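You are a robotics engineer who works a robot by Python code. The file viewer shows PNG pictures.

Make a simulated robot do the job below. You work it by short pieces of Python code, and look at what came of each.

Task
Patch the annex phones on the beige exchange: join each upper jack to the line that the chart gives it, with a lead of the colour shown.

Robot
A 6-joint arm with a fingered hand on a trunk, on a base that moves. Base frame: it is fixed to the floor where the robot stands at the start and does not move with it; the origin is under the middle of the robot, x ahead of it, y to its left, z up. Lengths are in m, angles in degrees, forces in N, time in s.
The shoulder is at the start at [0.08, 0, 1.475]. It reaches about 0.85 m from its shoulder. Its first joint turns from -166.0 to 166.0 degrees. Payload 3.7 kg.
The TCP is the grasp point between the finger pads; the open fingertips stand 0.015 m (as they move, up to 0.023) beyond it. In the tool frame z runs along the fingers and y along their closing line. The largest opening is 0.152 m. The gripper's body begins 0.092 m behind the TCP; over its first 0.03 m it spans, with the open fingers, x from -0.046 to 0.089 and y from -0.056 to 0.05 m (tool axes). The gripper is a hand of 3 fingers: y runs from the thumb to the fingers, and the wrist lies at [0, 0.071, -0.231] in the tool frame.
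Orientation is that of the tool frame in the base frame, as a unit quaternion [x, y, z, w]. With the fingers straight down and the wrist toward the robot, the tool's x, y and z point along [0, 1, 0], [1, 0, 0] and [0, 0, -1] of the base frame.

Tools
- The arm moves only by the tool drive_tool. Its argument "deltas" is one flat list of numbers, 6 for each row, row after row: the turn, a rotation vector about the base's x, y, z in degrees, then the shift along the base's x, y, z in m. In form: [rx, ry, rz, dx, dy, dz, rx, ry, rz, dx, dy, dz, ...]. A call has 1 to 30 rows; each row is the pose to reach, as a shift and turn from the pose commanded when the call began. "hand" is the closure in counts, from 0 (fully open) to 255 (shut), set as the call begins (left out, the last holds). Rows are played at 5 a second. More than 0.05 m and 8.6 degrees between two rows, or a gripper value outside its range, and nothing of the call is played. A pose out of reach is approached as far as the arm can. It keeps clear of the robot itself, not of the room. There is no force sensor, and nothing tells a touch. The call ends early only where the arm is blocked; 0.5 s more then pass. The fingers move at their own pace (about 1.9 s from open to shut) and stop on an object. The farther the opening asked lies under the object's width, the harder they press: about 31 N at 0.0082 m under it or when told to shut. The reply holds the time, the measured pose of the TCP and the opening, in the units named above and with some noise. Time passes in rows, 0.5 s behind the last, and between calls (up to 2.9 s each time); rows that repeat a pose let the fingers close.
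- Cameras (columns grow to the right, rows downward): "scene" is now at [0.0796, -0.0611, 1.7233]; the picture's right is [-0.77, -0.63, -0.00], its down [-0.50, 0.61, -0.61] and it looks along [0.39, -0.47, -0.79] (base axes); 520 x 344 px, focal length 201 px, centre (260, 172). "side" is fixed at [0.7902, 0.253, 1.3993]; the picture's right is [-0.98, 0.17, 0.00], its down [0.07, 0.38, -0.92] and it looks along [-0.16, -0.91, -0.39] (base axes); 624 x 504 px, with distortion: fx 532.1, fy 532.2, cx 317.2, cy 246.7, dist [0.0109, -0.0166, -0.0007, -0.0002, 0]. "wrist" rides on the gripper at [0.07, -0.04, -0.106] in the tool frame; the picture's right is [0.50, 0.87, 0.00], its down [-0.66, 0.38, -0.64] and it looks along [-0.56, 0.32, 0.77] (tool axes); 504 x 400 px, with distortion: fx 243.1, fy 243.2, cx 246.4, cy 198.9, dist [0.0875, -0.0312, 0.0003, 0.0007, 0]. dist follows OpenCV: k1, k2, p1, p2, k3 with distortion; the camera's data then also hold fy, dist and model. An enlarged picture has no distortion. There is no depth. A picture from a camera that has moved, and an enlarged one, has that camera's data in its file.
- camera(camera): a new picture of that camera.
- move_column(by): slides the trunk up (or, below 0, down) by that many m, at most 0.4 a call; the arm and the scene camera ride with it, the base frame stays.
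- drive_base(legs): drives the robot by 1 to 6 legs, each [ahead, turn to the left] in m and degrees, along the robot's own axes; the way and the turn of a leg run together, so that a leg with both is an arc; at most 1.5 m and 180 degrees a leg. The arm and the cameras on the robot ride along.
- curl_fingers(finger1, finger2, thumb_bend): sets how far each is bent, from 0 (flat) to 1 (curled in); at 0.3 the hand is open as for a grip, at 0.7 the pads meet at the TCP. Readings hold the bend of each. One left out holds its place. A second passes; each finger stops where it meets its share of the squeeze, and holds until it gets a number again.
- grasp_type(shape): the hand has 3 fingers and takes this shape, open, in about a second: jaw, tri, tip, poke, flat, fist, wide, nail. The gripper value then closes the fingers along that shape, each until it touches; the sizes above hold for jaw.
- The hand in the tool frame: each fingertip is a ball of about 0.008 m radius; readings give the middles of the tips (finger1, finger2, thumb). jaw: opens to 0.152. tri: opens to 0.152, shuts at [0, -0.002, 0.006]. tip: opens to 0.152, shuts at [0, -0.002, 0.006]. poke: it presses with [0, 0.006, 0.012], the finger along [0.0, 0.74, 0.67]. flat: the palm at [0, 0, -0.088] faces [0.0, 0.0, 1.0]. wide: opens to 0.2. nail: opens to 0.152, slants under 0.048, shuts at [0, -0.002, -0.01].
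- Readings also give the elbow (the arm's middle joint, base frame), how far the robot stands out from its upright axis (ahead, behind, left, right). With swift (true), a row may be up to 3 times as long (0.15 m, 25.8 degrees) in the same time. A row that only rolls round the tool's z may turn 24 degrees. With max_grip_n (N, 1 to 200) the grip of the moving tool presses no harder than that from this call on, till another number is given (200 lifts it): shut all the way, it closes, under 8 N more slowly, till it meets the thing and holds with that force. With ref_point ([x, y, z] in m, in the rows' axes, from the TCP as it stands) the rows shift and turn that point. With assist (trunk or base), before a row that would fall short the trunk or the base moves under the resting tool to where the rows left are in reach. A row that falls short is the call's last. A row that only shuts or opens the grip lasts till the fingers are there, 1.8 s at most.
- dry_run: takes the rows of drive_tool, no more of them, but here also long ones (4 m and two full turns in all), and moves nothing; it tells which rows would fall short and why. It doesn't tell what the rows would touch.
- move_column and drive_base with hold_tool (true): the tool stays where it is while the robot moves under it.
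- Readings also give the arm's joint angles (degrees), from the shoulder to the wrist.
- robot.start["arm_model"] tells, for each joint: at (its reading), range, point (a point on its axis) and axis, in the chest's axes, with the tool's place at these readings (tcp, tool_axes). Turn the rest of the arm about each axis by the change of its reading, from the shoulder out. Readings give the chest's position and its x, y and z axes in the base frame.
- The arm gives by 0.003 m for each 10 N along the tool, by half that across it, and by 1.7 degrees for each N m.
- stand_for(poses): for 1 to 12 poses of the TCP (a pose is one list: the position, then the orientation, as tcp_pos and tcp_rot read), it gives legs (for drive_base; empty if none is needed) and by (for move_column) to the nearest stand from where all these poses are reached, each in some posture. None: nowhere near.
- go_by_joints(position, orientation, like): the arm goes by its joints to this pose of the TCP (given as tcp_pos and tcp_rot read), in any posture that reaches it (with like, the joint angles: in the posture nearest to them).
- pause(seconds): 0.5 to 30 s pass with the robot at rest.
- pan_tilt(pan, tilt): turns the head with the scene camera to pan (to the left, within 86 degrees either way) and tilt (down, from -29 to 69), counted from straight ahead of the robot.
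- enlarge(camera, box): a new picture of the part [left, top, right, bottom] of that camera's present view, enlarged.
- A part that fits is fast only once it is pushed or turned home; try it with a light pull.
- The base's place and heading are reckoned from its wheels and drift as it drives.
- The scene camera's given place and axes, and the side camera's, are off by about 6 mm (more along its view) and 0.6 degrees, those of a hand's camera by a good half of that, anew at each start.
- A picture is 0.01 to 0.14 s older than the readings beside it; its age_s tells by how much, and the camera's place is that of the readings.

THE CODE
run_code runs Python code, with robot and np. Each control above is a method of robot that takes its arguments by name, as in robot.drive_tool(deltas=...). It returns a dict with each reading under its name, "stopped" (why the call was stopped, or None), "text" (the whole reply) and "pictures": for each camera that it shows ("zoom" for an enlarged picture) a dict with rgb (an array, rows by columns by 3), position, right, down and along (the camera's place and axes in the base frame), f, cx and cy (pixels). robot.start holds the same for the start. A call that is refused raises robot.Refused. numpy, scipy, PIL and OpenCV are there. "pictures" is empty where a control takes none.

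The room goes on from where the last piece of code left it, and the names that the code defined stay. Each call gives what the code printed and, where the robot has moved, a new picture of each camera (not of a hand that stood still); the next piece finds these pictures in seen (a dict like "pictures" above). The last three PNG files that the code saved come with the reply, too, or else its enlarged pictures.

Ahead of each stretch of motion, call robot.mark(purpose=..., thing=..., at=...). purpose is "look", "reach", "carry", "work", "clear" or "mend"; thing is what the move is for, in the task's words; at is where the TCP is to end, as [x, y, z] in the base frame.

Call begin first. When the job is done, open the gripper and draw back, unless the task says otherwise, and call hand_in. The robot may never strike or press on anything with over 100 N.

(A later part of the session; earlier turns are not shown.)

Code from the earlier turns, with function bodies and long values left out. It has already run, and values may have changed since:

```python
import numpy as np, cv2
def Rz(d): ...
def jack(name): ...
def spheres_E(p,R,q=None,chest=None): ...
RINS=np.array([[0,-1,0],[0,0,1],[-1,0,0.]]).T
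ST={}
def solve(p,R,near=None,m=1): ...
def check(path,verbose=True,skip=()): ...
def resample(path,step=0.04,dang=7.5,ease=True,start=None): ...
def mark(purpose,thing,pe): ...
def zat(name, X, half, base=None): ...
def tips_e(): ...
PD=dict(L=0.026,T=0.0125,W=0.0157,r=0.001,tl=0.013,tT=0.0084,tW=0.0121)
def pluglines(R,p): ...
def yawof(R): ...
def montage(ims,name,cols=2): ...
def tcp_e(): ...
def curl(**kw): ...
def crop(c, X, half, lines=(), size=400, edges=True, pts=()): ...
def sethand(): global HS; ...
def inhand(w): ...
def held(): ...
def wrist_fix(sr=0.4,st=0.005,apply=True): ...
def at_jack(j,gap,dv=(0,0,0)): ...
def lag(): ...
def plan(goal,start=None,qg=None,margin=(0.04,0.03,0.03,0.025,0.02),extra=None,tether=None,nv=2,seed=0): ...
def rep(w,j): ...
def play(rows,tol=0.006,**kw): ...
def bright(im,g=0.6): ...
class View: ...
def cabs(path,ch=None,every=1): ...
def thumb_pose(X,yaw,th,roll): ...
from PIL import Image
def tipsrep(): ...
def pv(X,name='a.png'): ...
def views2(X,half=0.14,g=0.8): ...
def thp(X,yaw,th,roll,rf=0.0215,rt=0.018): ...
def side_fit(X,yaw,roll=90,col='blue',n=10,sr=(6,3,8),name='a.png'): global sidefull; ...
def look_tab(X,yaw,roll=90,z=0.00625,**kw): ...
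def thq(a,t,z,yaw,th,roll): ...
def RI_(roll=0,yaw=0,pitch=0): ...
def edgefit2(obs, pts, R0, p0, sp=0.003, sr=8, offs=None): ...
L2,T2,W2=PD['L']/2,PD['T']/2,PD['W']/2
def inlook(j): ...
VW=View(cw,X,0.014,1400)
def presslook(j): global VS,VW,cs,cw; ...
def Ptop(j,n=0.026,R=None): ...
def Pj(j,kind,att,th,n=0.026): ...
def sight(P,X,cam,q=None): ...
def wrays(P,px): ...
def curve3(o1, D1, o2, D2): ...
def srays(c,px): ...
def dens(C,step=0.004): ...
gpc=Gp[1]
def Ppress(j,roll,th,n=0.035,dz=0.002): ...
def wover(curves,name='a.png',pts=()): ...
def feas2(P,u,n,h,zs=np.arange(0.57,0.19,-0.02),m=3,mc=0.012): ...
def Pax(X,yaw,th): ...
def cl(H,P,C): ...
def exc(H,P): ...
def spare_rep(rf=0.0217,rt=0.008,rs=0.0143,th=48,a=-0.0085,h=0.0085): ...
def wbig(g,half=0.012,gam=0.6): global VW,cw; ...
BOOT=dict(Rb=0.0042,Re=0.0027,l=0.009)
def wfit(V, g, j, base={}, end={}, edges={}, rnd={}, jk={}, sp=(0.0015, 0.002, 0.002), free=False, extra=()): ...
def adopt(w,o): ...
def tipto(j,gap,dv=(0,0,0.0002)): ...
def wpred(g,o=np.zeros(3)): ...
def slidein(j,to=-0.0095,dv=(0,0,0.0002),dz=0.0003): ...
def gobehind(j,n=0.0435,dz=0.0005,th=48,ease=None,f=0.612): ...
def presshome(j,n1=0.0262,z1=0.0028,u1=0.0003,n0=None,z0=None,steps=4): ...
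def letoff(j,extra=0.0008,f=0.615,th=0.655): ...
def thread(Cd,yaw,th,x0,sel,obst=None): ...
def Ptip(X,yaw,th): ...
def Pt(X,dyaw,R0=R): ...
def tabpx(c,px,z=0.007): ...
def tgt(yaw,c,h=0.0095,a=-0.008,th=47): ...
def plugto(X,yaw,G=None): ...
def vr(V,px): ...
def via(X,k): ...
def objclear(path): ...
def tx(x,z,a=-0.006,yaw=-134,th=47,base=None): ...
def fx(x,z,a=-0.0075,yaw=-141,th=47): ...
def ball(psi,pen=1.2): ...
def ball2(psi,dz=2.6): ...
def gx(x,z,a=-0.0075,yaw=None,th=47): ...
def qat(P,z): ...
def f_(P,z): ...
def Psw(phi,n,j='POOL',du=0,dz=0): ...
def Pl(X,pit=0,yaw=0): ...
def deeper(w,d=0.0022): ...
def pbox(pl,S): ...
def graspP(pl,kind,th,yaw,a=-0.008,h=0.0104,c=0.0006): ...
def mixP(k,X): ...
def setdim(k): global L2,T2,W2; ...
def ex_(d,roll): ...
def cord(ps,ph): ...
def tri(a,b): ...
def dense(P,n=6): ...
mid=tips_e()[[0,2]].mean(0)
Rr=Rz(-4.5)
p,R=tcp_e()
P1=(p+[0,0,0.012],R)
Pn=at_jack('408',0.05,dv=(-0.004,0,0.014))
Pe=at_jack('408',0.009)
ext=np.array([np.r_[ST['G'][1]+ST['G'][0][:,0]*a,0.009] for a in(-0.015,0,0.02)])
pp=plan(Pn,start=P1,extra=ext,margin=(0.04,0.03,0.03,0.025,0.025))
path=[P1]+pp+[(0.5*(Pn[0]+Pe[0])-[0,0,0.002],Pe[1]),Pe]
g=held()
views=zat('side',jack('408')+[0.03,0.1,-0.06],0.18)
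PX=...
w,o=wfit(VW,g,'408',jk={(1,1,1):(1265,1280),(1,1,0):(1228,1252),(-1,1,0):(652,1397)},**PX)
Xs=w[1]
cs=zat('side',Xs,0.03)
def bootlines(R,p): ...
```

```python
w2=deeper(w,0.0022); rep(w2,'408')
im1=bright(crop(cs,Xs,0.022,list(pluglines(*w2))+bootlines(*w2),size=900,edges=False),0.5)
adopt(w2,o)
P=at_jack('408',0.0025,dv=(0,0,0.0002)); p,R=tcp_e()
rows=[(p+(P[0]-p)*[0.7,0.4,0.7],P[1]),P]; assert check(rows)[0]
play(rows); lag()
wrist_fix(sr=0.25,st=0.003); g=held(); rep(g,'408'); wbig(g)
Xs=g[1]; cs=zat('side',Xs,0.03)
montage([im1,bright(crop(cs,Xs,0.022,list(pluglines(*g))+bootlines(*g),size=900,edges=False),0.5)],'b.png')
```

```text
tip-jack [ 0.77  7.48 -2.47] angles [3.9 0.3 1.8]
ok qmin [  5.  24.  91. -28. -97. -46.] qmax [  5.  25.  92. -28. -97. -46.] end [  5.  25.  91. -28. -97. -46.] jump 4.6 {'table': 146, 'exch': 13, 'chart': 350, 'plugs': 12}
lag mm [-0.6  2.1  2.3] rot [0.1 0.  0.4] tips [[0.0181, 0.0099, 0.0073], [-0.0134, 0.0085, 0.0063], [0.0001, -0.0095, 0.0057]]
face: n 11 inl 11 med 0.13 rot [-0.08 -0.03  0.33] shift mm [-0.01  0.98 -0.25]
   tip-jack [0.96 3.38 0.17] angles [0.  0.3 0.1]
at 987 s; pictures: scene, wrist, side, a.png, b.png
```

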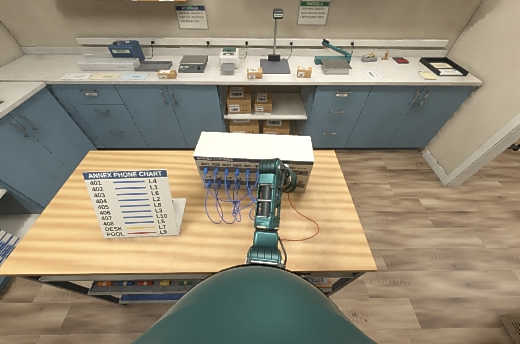

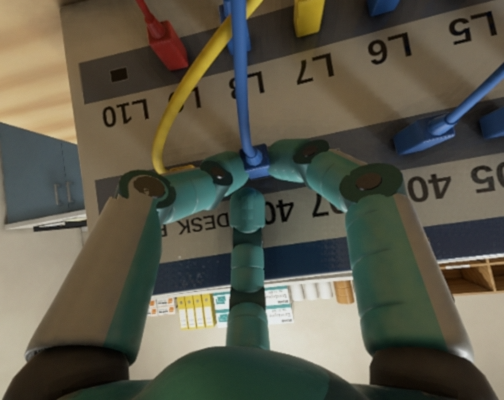

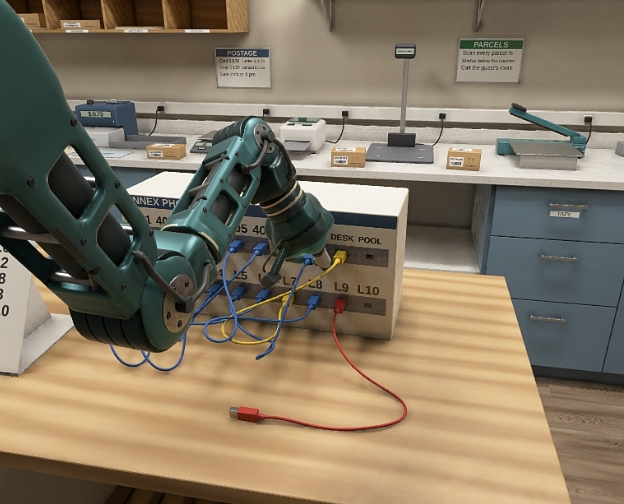

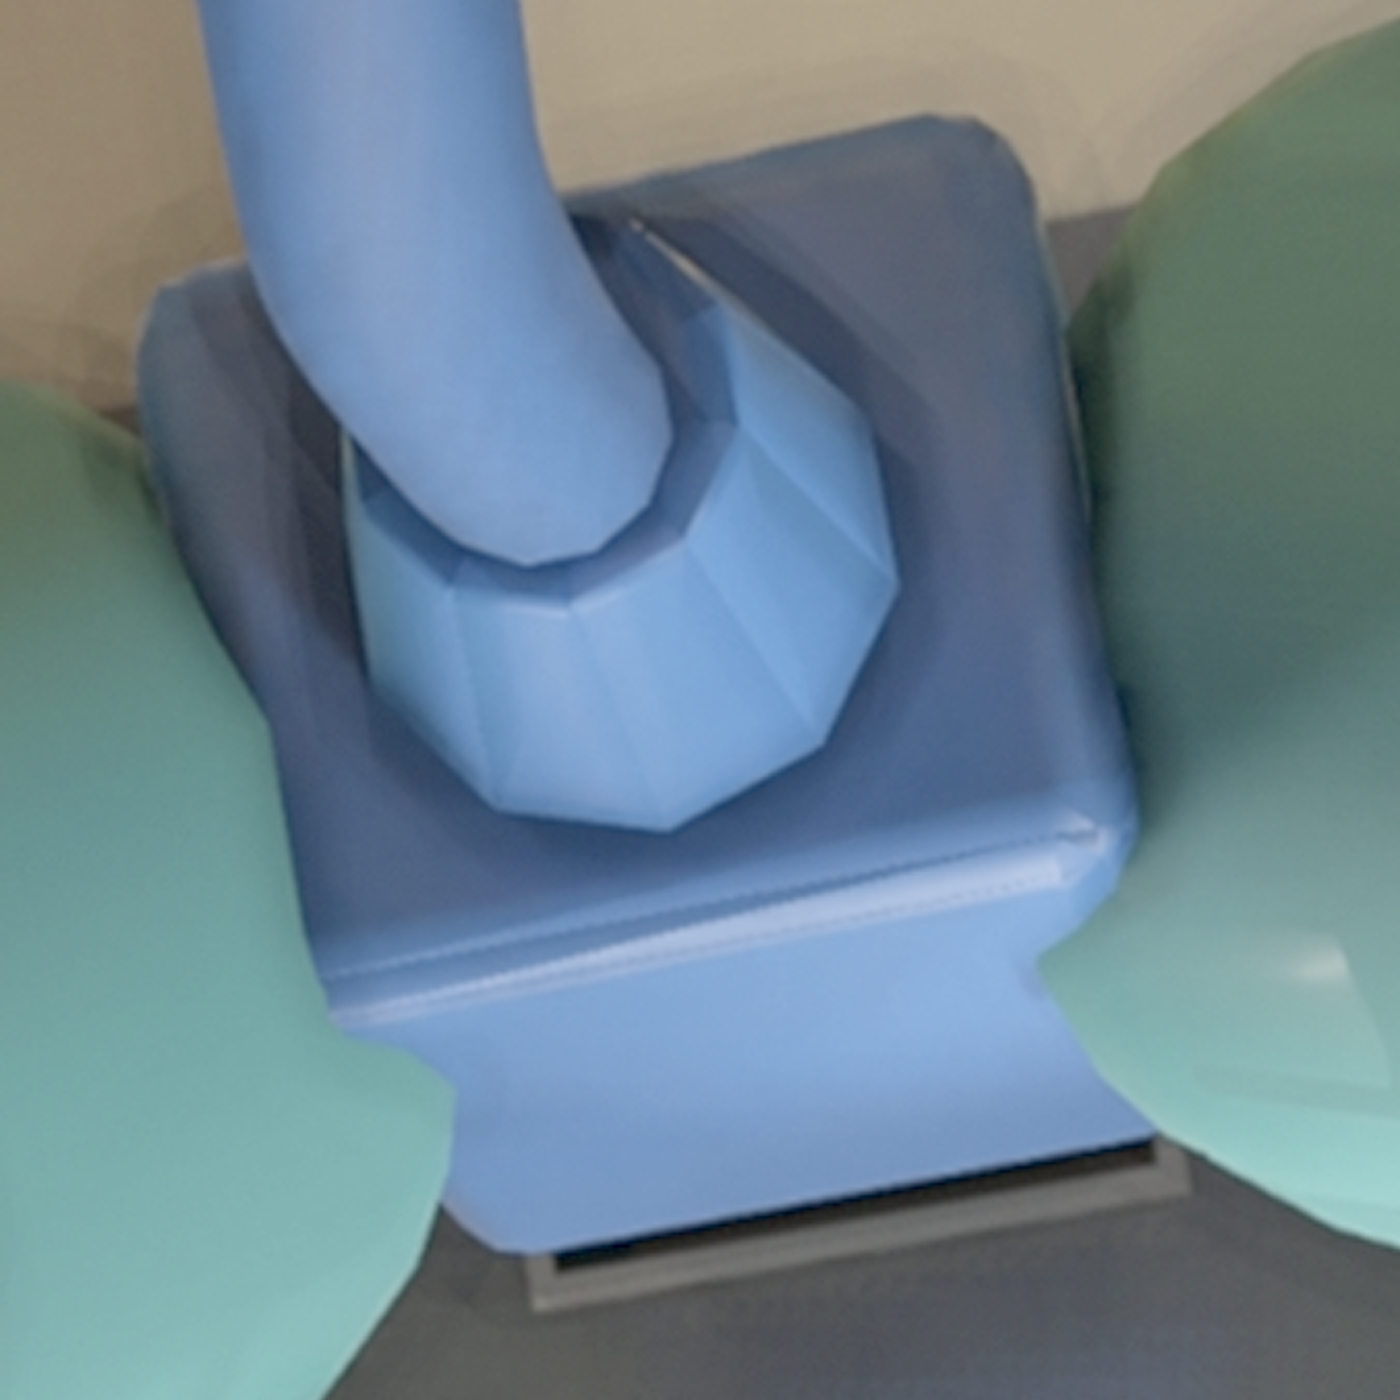

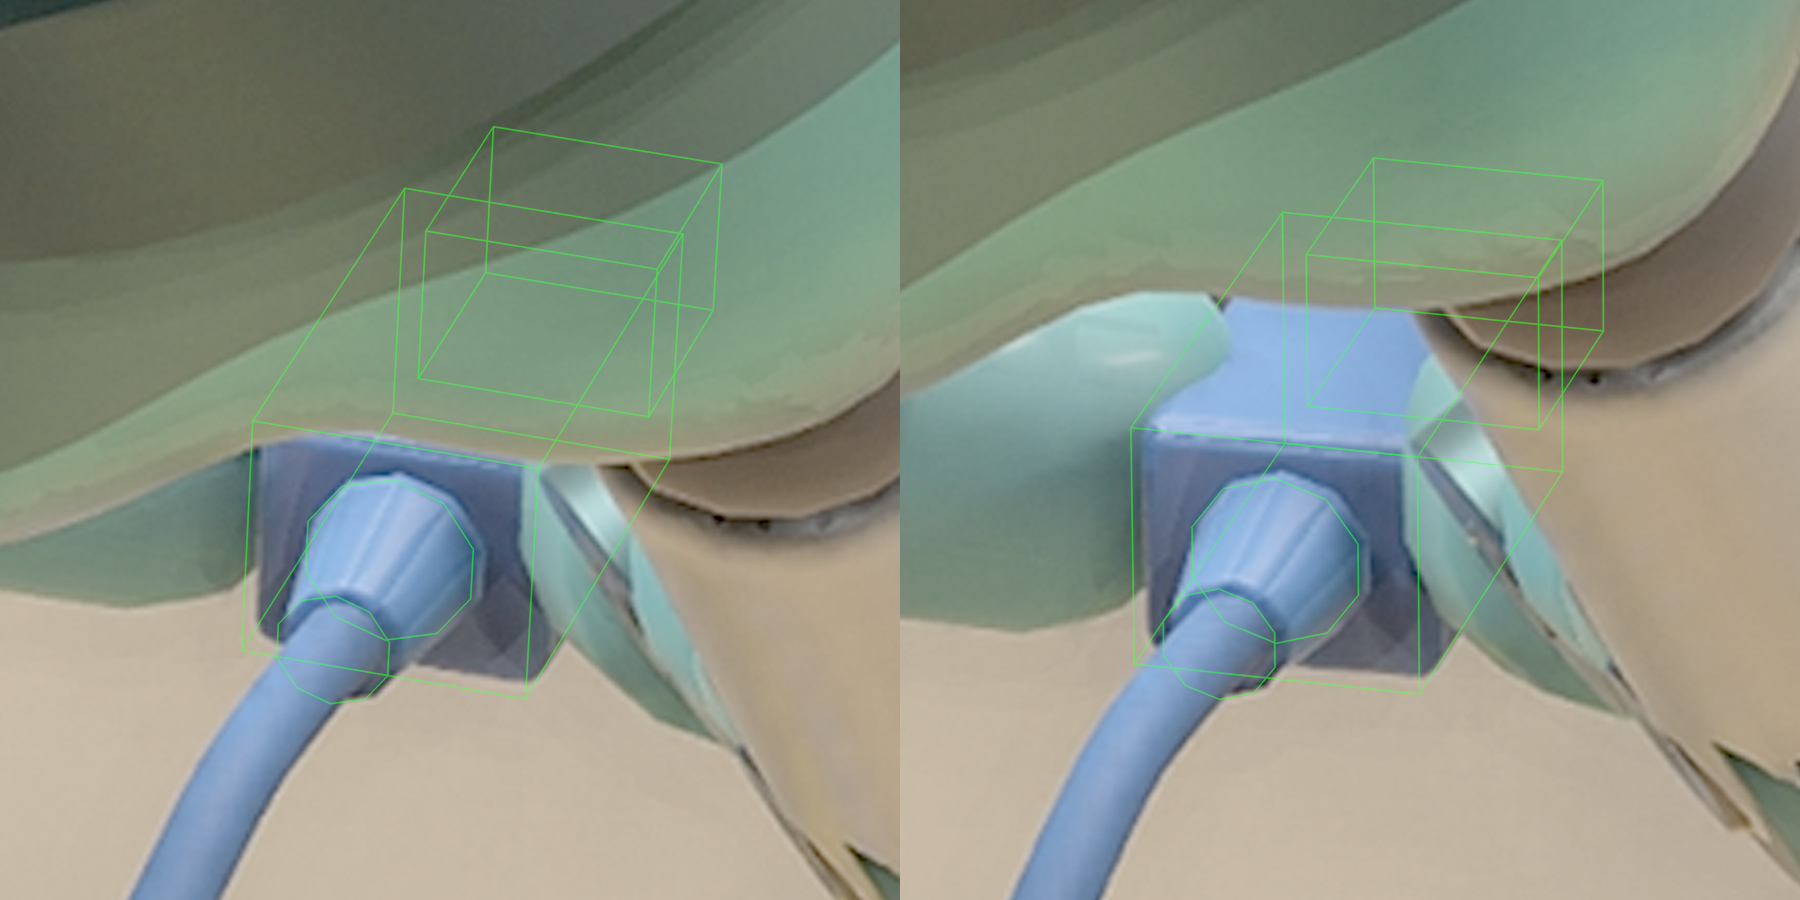

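```python
w,o=wfit(VW,g,'408',base={0:(668,833),1:(495,810),2:(370,690),-1:(822,745),-2:(900,582),-3:(866,420)},
 end={0:(568,612),1:(450,590),2:(360,507),-1:(684,548),-2:(737,432),-3:(720,310)},
 edges={'--0':[(590,190),(890,122)],'++0':[(550,1252),(1140,1138)],'-0-':[(1036,205),(1066,330)],'-0+':[(140,385),(148,435)]},
 jk={(1,1,1):(1191,1193),(1,1,0):(1153,1165),(-1,1,0):(557,1275),(-1,1,1):(533,1312)})
w2=deeper(w,0.003); rep(w2,'408'); adopt(w2,o)
mark('work','blue lead into jack 408',at_jack('408',-0.007)[0])
ok=slidein('408'); print(ok); tipsrep(); inlook('408')
```

```text
res [0.2, -0.0, 0.8, 0.4, 1.6, 1.1, 0.1, 0.9, 0.0, 2.3, 1.2, 0.8, 0.7, -1.1, -0.5, 0.4, -0.1, 0.1, -0.3, -0.5, 0.4, -0.0, -0.4, -0.1, -2.7, -0.8, -0.7, 0.7, -0.3, -2.7, 0.6, 0.6, 0.1, -0.2, -0.0, 0.1, 0.4, -0.1, -0.2, 0.1]
cam off [ 0.13 -0.16 -0.04] boot [4.35 2.91 9.8 ] sd [0.2 0.2 0.1 0.5 0.1 0.1]
   tip-jack [1.35 5.43 0.71] angles [0.  0.5 0.3]
   pinch in plug [[-4.6, 2.2, -12.9], [-5.8, 3.3, 13.5]]
   tip-jack [1.15 2.51 0.08] angles [0.  0.5 0.3]
lag mm [0.2 1.9 1.5] rot [0.2 0.  0.1] tips [[0.0181, 0.0099, 0.0073], [-0.0134, 0.0085, 0.0063], [0.0001, -0.0095, 0.0057]]
held back mm 1.1
lag mm [-0.8  2.3  0.7] rot [0.4 0.1 0.2] tips [[0.0181, 0.0099, 0.0073], [-0.0134, 0.0085, 0.0063], [0.0001, -0.0095, 0.0057]]
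True
[0.63, 0.66, 0.7] [[18.1, 9.9, 7.3], [-13.4, 8.5, 6.3], [0.1, -9.5, 5.7]] apart 26.5
face: n 11 inl 11 med 0.23 rot [ 0.11 -0.03  0.11] shift mm [-0.78  0.77  1.03]
   tip-jack [-0.44 -6.42  1.2 ] angles [0.  0.6 0.1]
actual-cmd [-0.52  3.05  0.76]
at 989 s; pictures: scene, wrist, side, a.png
```

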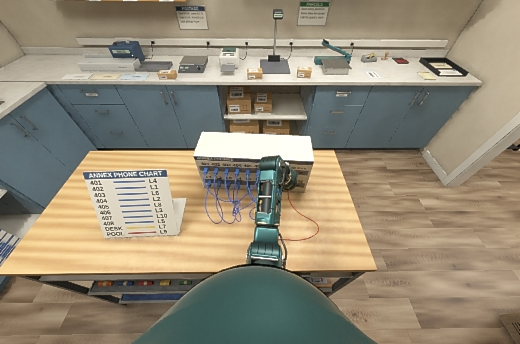

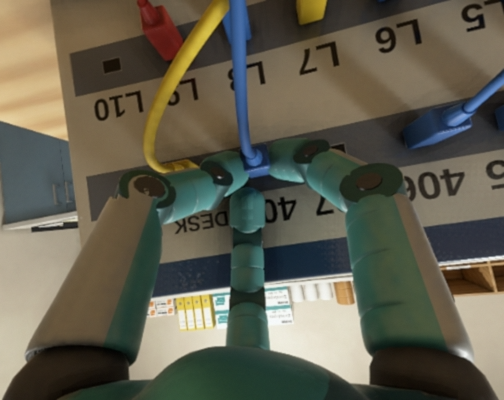

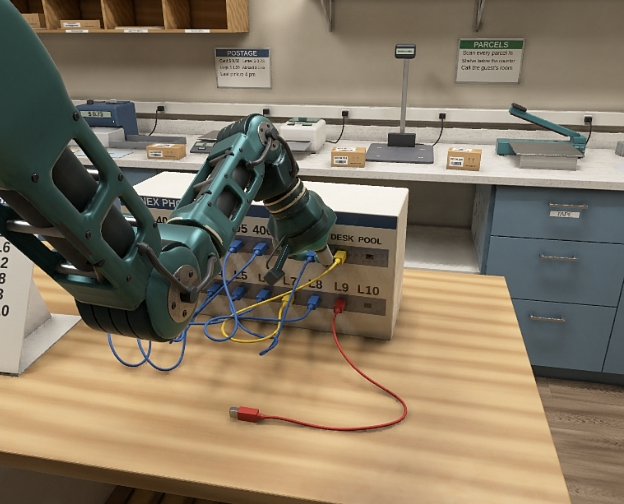

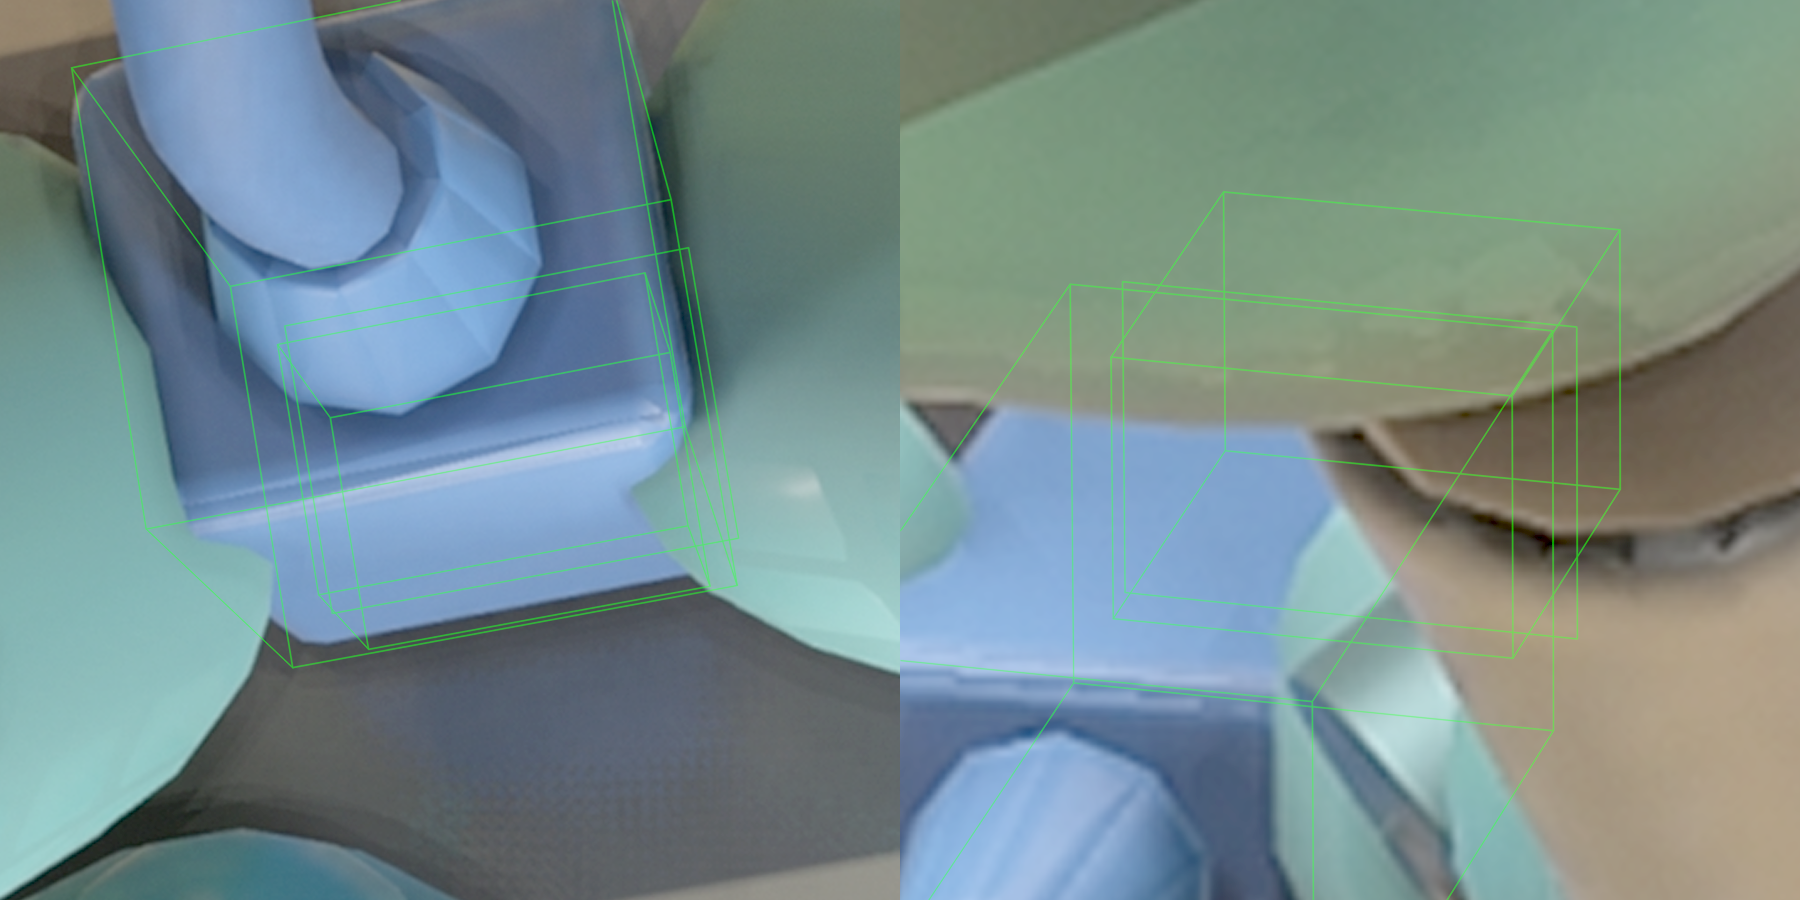

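```python
gobehind('408',f=0.607)
wrist_fix(sr=0.25,st=0.003); p,R=tcp_e(); print('gp',((p+R@gpc-jack('408'))*1e3).round(1))
X=jack('408')+[0,0.026,0]; cw=zat('wrist',X,0.02); cs=zat('side',X,0.03)
Lp=pluglines(RINS,jack('408')+[0,PD['L']/2+0.0063,0])[:12]
montage([bright(crop(cw,X,0.018,Lp,size=800,edges=False),0.6),bright(crop(cs,X,0.028,Lp,size=800,edges=False),0.6)],'a.png')
```

```text
face: n 11 inl 11 med 0.12 rot [ 0.04 -0.05  0.03] shift mm [-0.63 -0.08  0.06]
roll 12 turn 3.8 gp now [-5.9 25.7  5.1]
ok qmin [  6.  22.  91. -27. -97. -49.] qmax [  6.  25.  95. -26. -95. -47.] end [  6.  22.  95. -26. -95. -49.] jump 2.5 {'table': 139, 'exch': 11, 'chart': 352, 'plugs': 9}
lag mm [-0.5 -0.5  2.2] rot [ 0.4  0.2 -0. ] tips [[0.0238, 0.014, 0.0057], [-0.0134, 0.0085, 0.0063], [-0.0001, -0.0152, 0.0064]]
face: n 13 inl 13 med 0.26 rot [ 0.03  0.22 -0.01] shift mm [0.15 0.68 0.81]
gp [ 0.  44.2  1.3]
at 991 s; pictures: scene, wrist, side, a.png
```

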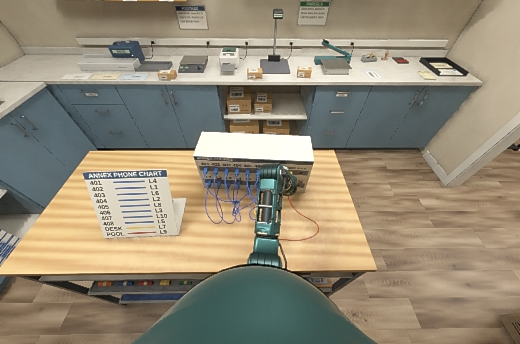

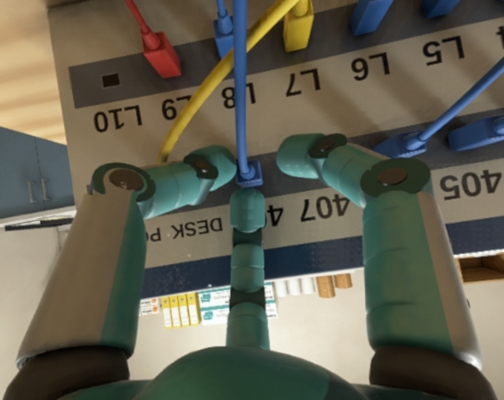

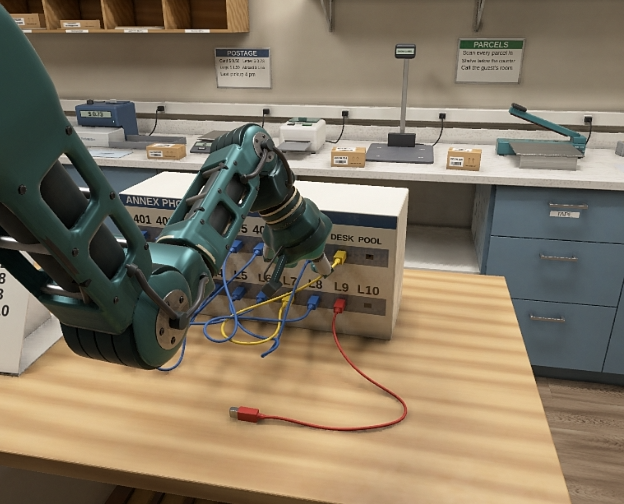

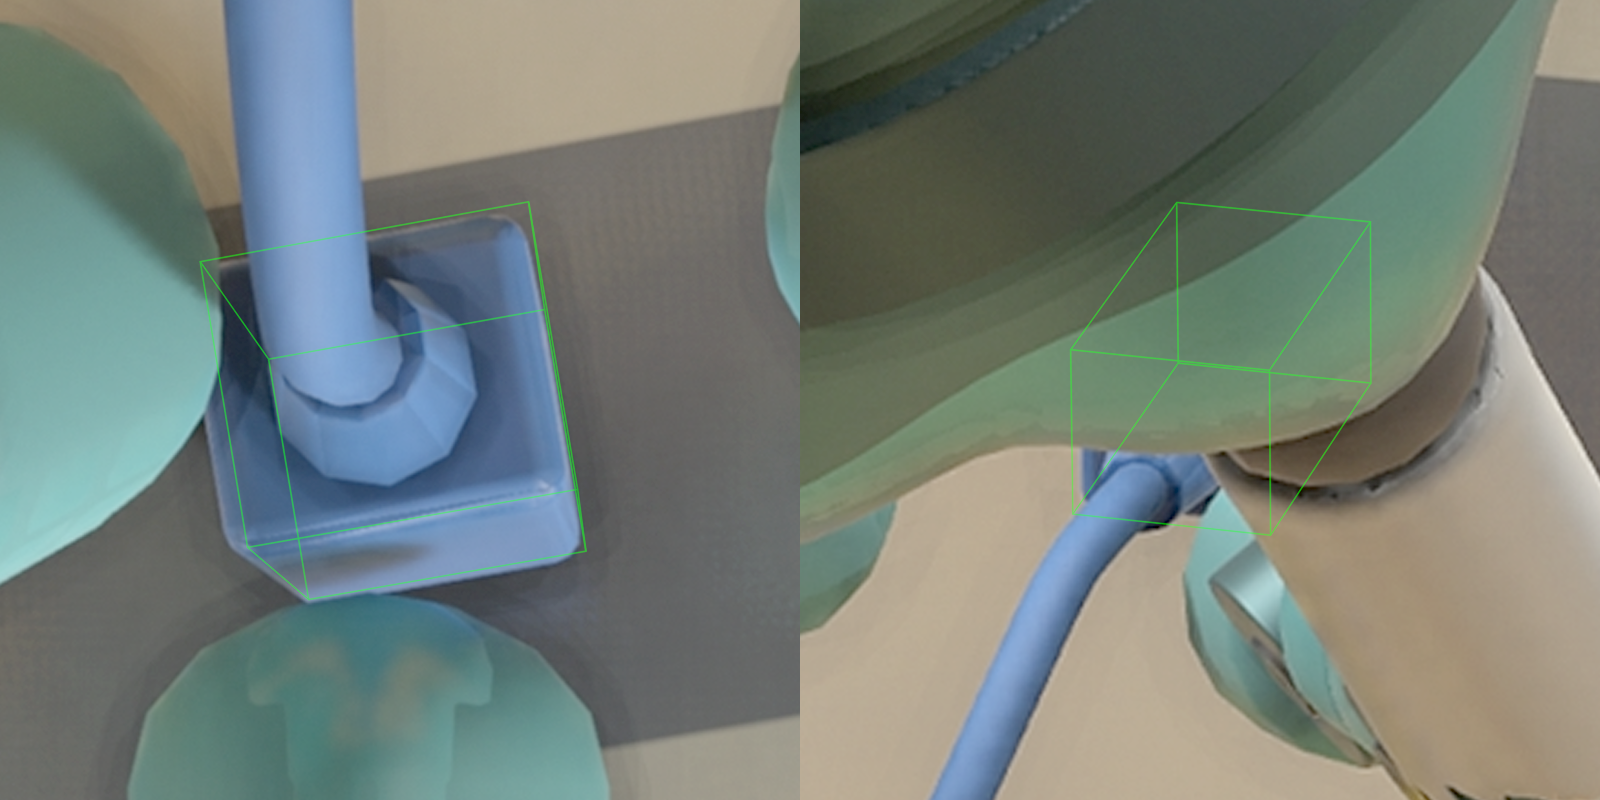

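```python
presshome('408',z1=0.003,u1=0.0005)
```

```text
[0.7, 0.66, 0.7] [[8.3, 4.8, 5.8], [-13.4, 8.5, 6.3], [0.3, -9.5, 7.2]] apart 16.4
ok qmin [  6.  23.  90. -26. -94. -49.] qmax [  6.  25.  93. -26. -93. -48.] end [  6.  25.  90. -26. -93. -48.] jump 1.5 {'table': 144, 'exch': 4, 'chart': 353, 'plugs': 9}
lag mm [ 3.8 13.4  0.7] rot [1.  0.  0.2] tips [[0.0069, 0.0036, 0.005], [-0.0134, 0.0085, 0.0063], [-0.0003, -0.0136, 0.0081]]
[0.7, 0.66, 0.69] [[6.9, 3.6, 5.0], [-13.4, 8.5, 6.3], [-0.3, -13.6, 8.1]] apart 18.9
face: n 10 inl 10 med 0.11 rot [-0.09 -0.03  0.02] shift mm [-0.35 -1.13  1.41]
gp-jack [ 5.1 38.3  5. ] cmd [ 1.6 26.   2.8]
at 994 s; pictures: scene, wrist, side, a.png
```

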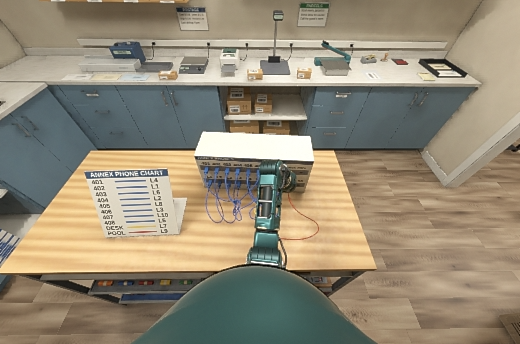

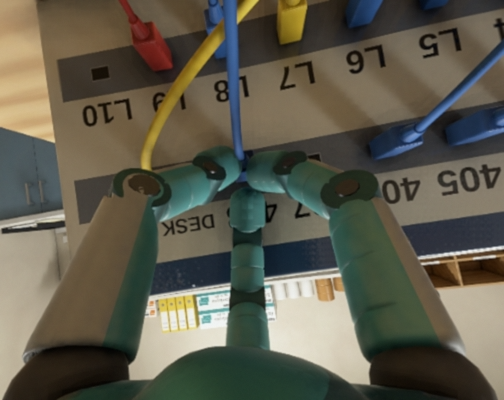

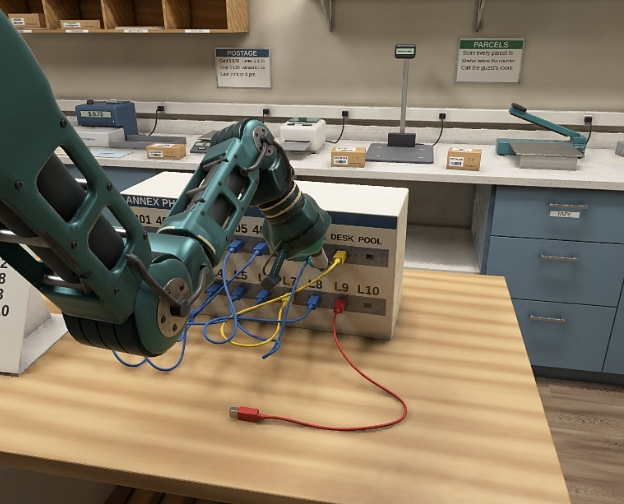

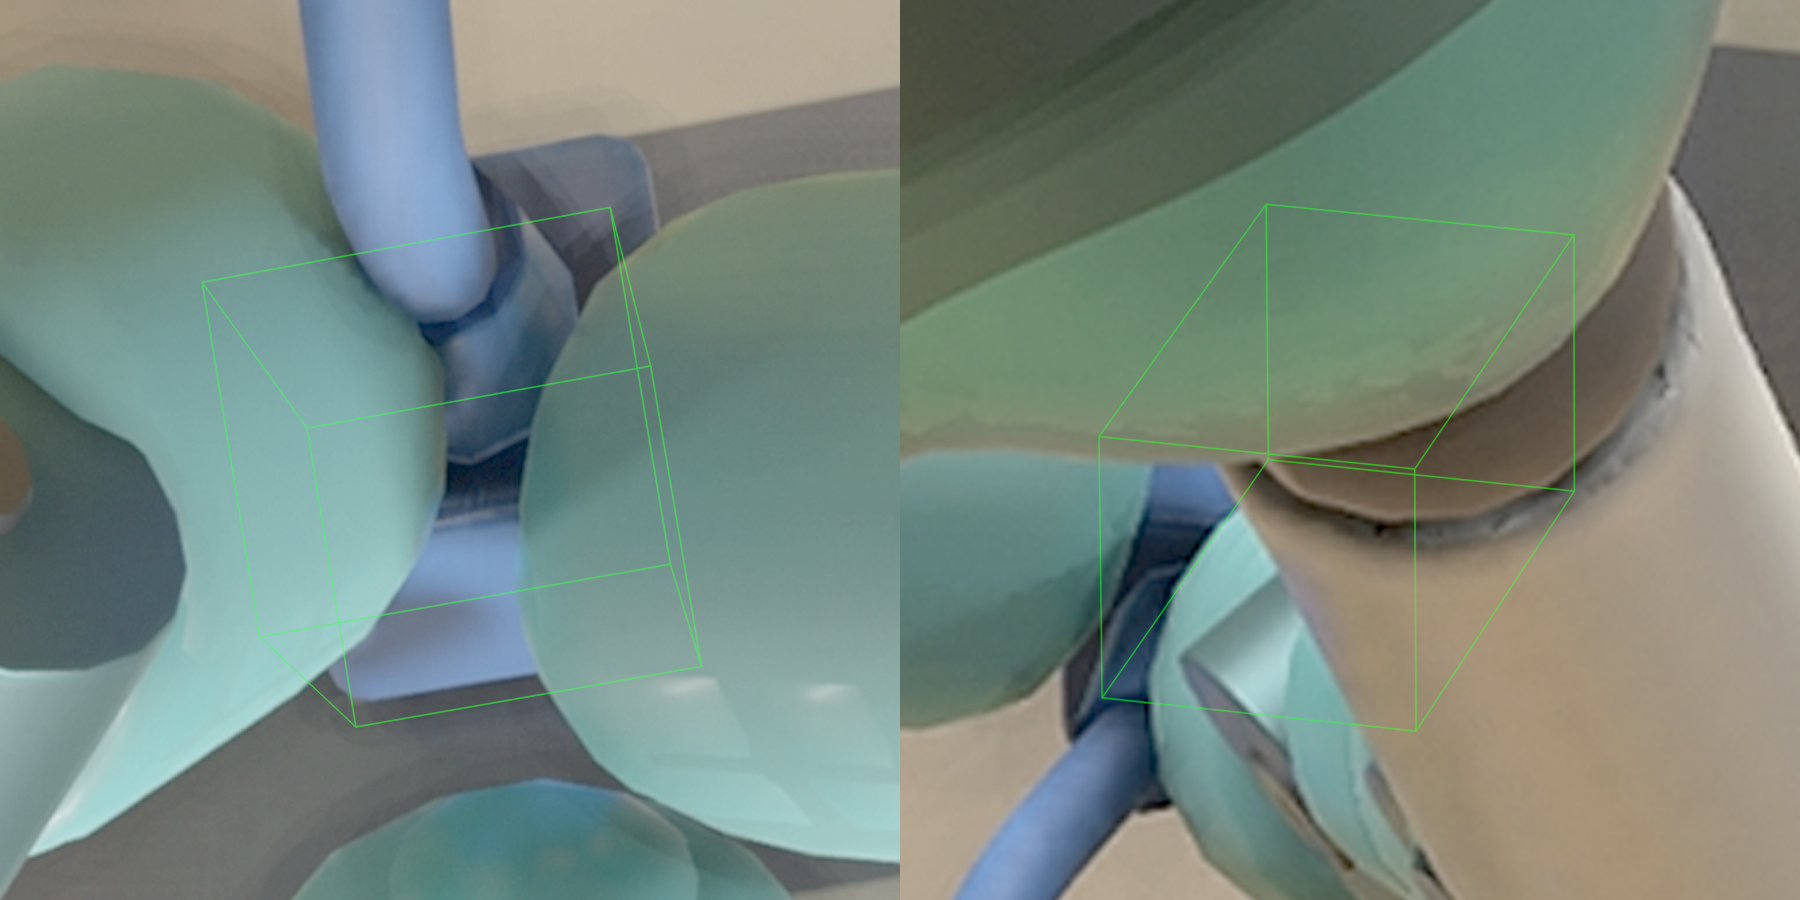

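```python
p,R=tcp_e(); l=ST['act'][0]-p; print(l)
mark('mend','blue lead: press home in 408 again',p+[0,0.014,-0.002])
play([(p+l*[0.1,0.6,0.1],R),(p+[0,l[1]+0.001,0],R)],tol=0.014); lag()
curl(finger1=0.615,thumb_bend=0.66); sethand(); tipsrep()
wrist_fix(sr=0.4,st=0.003); p,R=tcp_e(); print('gp',((p+R@gpc-jack('408'))*1e3).round(1))
X=jack('408')+[0,0.024,0]; cw=zat('wrist',X,0.018); VW=View(cw,X,0.014,1400)
Image.fromarray(bright(crop(cw,X,0.014,pluglines(RINS,jack('408')+[0,PD['L']/2,0])[:12],size=1400,edges=False),0.6)).save('a.png')
```

```text
[0.0035 0.0122 0.0023]
lag mm [ 1.7 -0.4  2.4] rot [0.1 0.  0.1] tips [[0.0069, 0.0036, 0.005], [-0.0134, 0.0085, 0.0063], [0.0005, -0.0122, 0.0084]]
[0.61, 0.66, 0.66] [[23.4, 13.4, 5.8], [-13.4, 8.5, 6.3], [0.5, -15.9, 6.4]] apart 37.2
face: n 13 inl 13 med 0.29 rot [ 0.08  0.01 -0.06] shift mm [ 0.24 -0.35 -1.03]
gp [ 0.6 39.1  1.8]
at 996 s; pictures: scene, wrist, side, a.png
```

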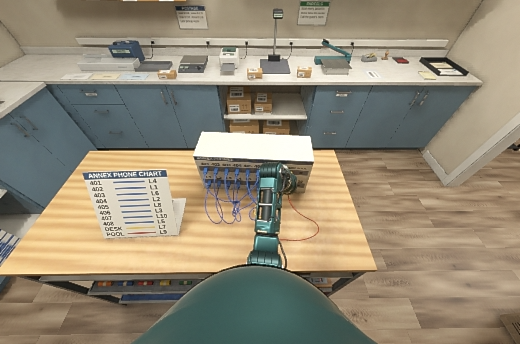

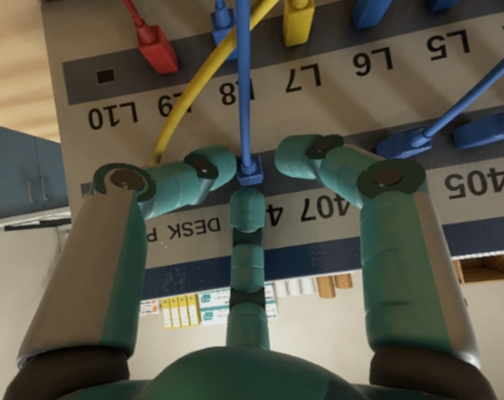

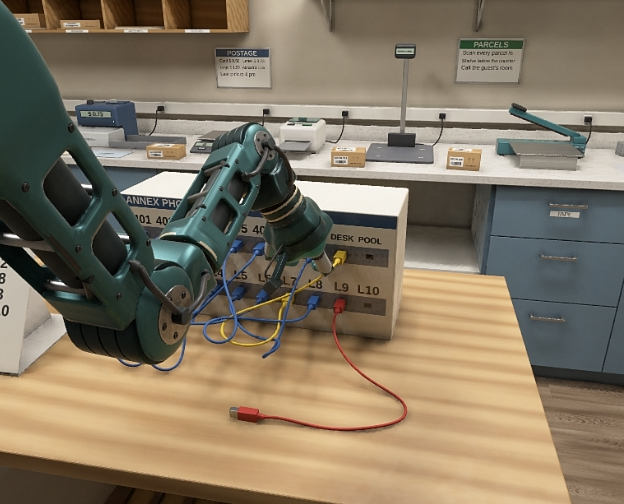

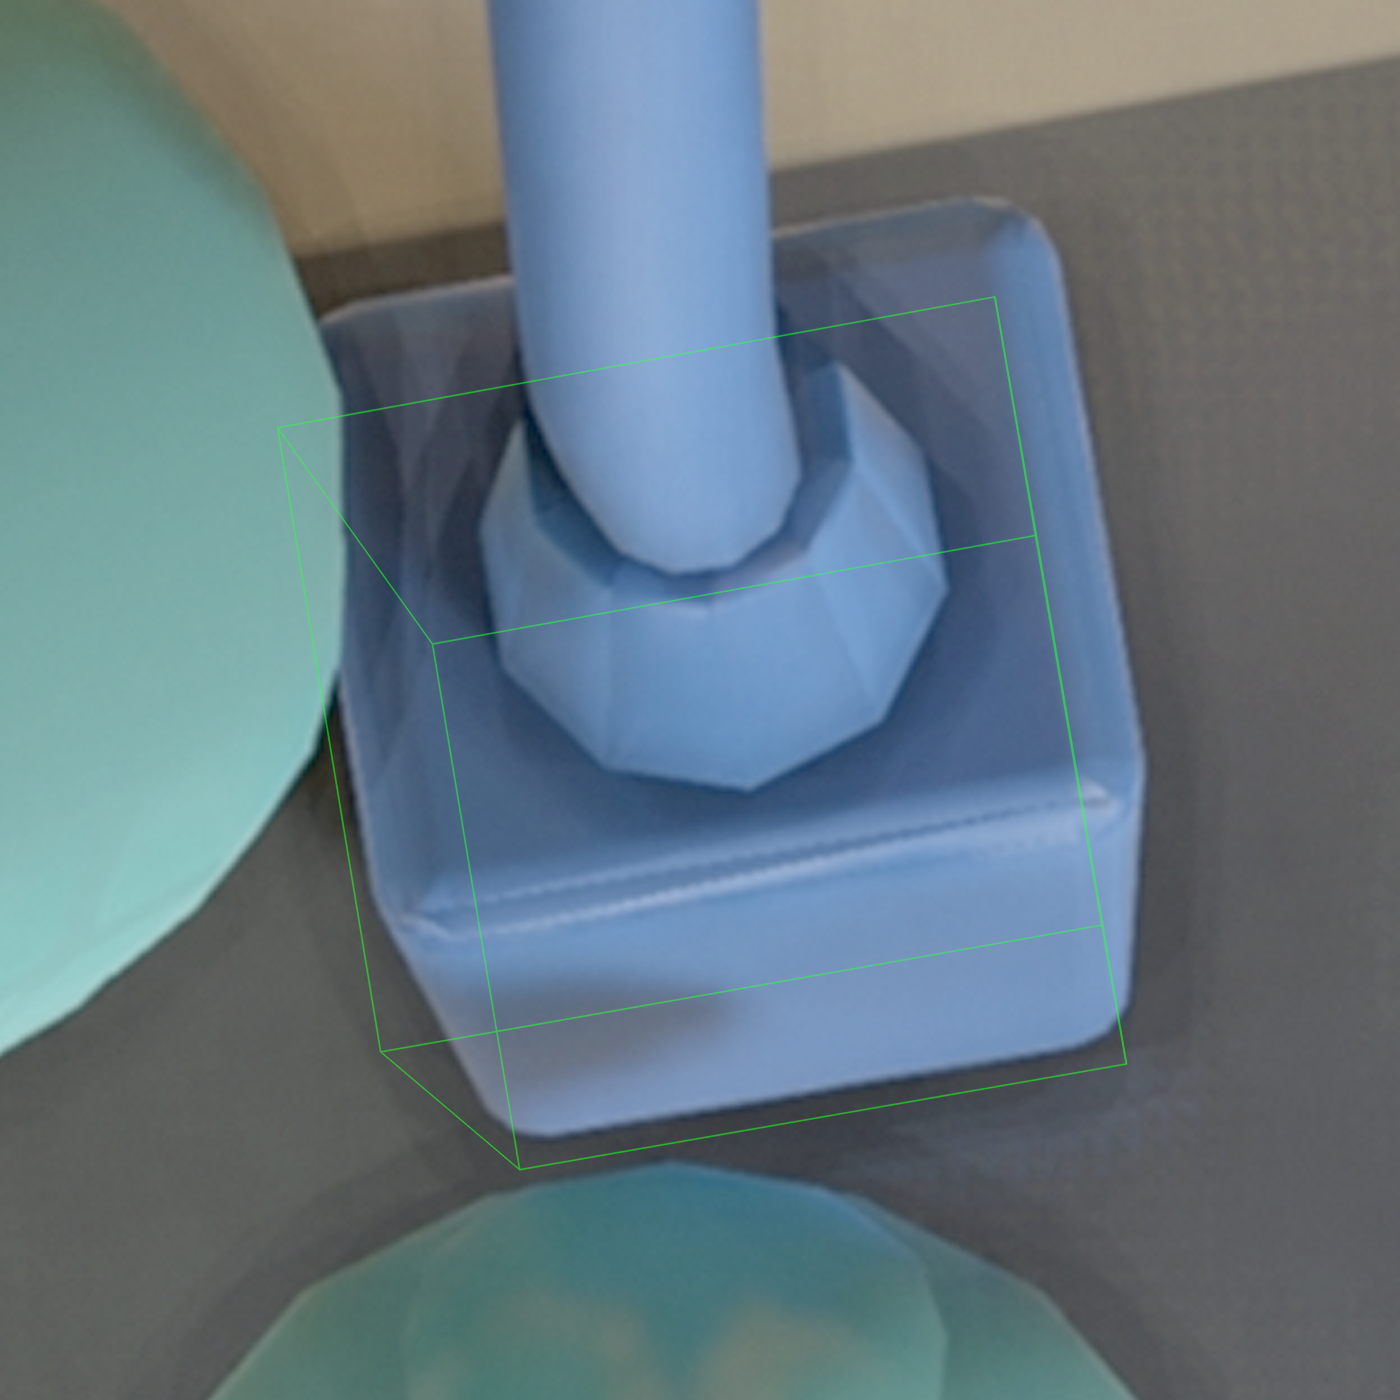

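```python
g=(RINS,jack('408')+[0,PD['L']/2+0.004,0])
w,o=wfit(VW,g,'408',base={0:(748,790),1:(603,767),2:(503,668),3:(480,525),-1:(882,718),-2:(948,587),-3:(925,440)},
 end={0:(708,612),1:(610,595),2:(535,525),-1:(808,557),-2:(855,462),-3:(840,362)},
 edges={'--0':[(370,298),(500,275),(790,230),(940,202)],'++0':[(570,1133),(1070,1045)],'-0-':[(1068,320),(1135,720)],'-0+':[(345,720),(368,870)]},sp=(0.003,0.002,0.002))
w2=deeper(w,0.003); rep(w2,'408'); print('rear',((w2[1]-w2[0][:,0]*L2-jack('408'))*1e3).round(1)); print(((tips_e()-jack('408'))*1e3).round(1))
print('f2 ball-plug',((tips_e()[1]-w2[1])@w2[0]*1e3).round(1))
```

```text
res [0.7, 0.5, 0.8, 1.0, -0.0, 0.6, -0.0, 0.8, -0.3, 1.6, -0.3, 1.9, -0.5, 3.1, 1.2, -1.1, -0.4, -0.5, -0.3, -1.2, -0.2, 0.5, -0.1, 0.8, -0.6, 0.1, -0.9, -0.7, -2.5, -1.8, -0.6, 0.7, -1.2, -1.0, 1.5, 1.8]
cam off [-0.02 -0.07  0.  ] boot [4.36 2.92 9.81] sd [0.2 0.2 0.1 0.5 0.3 0.3]
   tip-jack [-0.1  -4.48  0.86] angles [ 0.1 -1.9  2.1]
   pinch in plug [[-22.0, 0.6, -23.3], [-20.1, -2.1, 13.7]]
   tip-jack [-0.23 -7.44  0.39] angles [ 0.1 -1.9  2.1]
rear [ 1.1 32.5 -1.1]
[[ 24.8  43.2  -0.3]
 [ -2.7  25.   16.9]
 [-12.3  42.4  -3. ]]
f2 ball-plug [-5.4 17.7  3.5]
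at 996 s; pictures: none, as the robot has not moved
```

```python
P=Ppress('408',6,48,n=0.0418,dz=-0.0003); P=(P[0]+[0.0005,0,0],P[1])
S=spheres_E(*P); print('f2',((P[0]+P[1]@np.array(ST['r']['fingertips'][1])-jack('408'))*1e3).round(1))
assert check([P])[0]
play([P]); curl(finger1=0.74,thumb_bend=0.70); sethand(); tipsrep(); lag(); print(((tips_e()-jack('408'))*1e3).round(1))
p,R=tcp_e(); a=p+R@gpc-jack('408'); e=np.array([-0.0008,0.0305,0.001])-a
rows=[(p+e*[k,s,k],R) for s,k in ((0.3,0.4),(0.6,0.8),(0.85,1),(1,1))]
play(rows,tol=0.014); lag(); tipsrep(); presslook('408')
```

```text
f2 [-1.2 27.8 15.1]
ok qmin [  3.  22.  94. -32. -94. -49.] qmax [  3.  22.  94. -32. -94. -49.] end [  3.  22.  94. -32. -94. -49.] jump 6.2 {'table': 139, 'exch': 20, 'chart': 335, 'plugs': 17}
[0.7, 0.66, 0.69] [[8.6, 4.4, 5.3], [-13.4, 8.5, 6.3], [-0.7, -10.1, 6.6]] apart 17.3
lag mm [ 1.   1.1 -0.7] rot [ 0.  -0.4 -0.2] tips [[0.0086, 0.0044, 0.0053], [-0.0134, 0.0085, 0.0063], [-0.0007, -0.0101, 0.0066]]
[[ 8.4 42.   0.7]
 [-1.2 27.8 15.1]
 [-8.8 41.9 -0.7]]
lag mm [1.9 7.7 0.9] rot [ 0.6 -0.3  0.1] tips [[0.0086, 0.0044, 0.0053], [-0.0134, 0.0085, 0.0063], [-0.0007, -0.0101, 0.0066]]
[0.7, 0.66, 0.7] [[8.6, 4.4, 5.3], [-13.4, 8.5, 6.3], [-0.7, -10.1, 6.6]] apart 17.3
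face: n 12 inl 12 med 0.19 rot [-0.06 -0.11 -0.05] shift mm [-0.74 -0.19  0.18]
gp-jack [ 1.4 37.9  1.8] cmd [ 0.3 30.3  0.7]
at 999 s; pictures: scene, wrist, side, a.png
```

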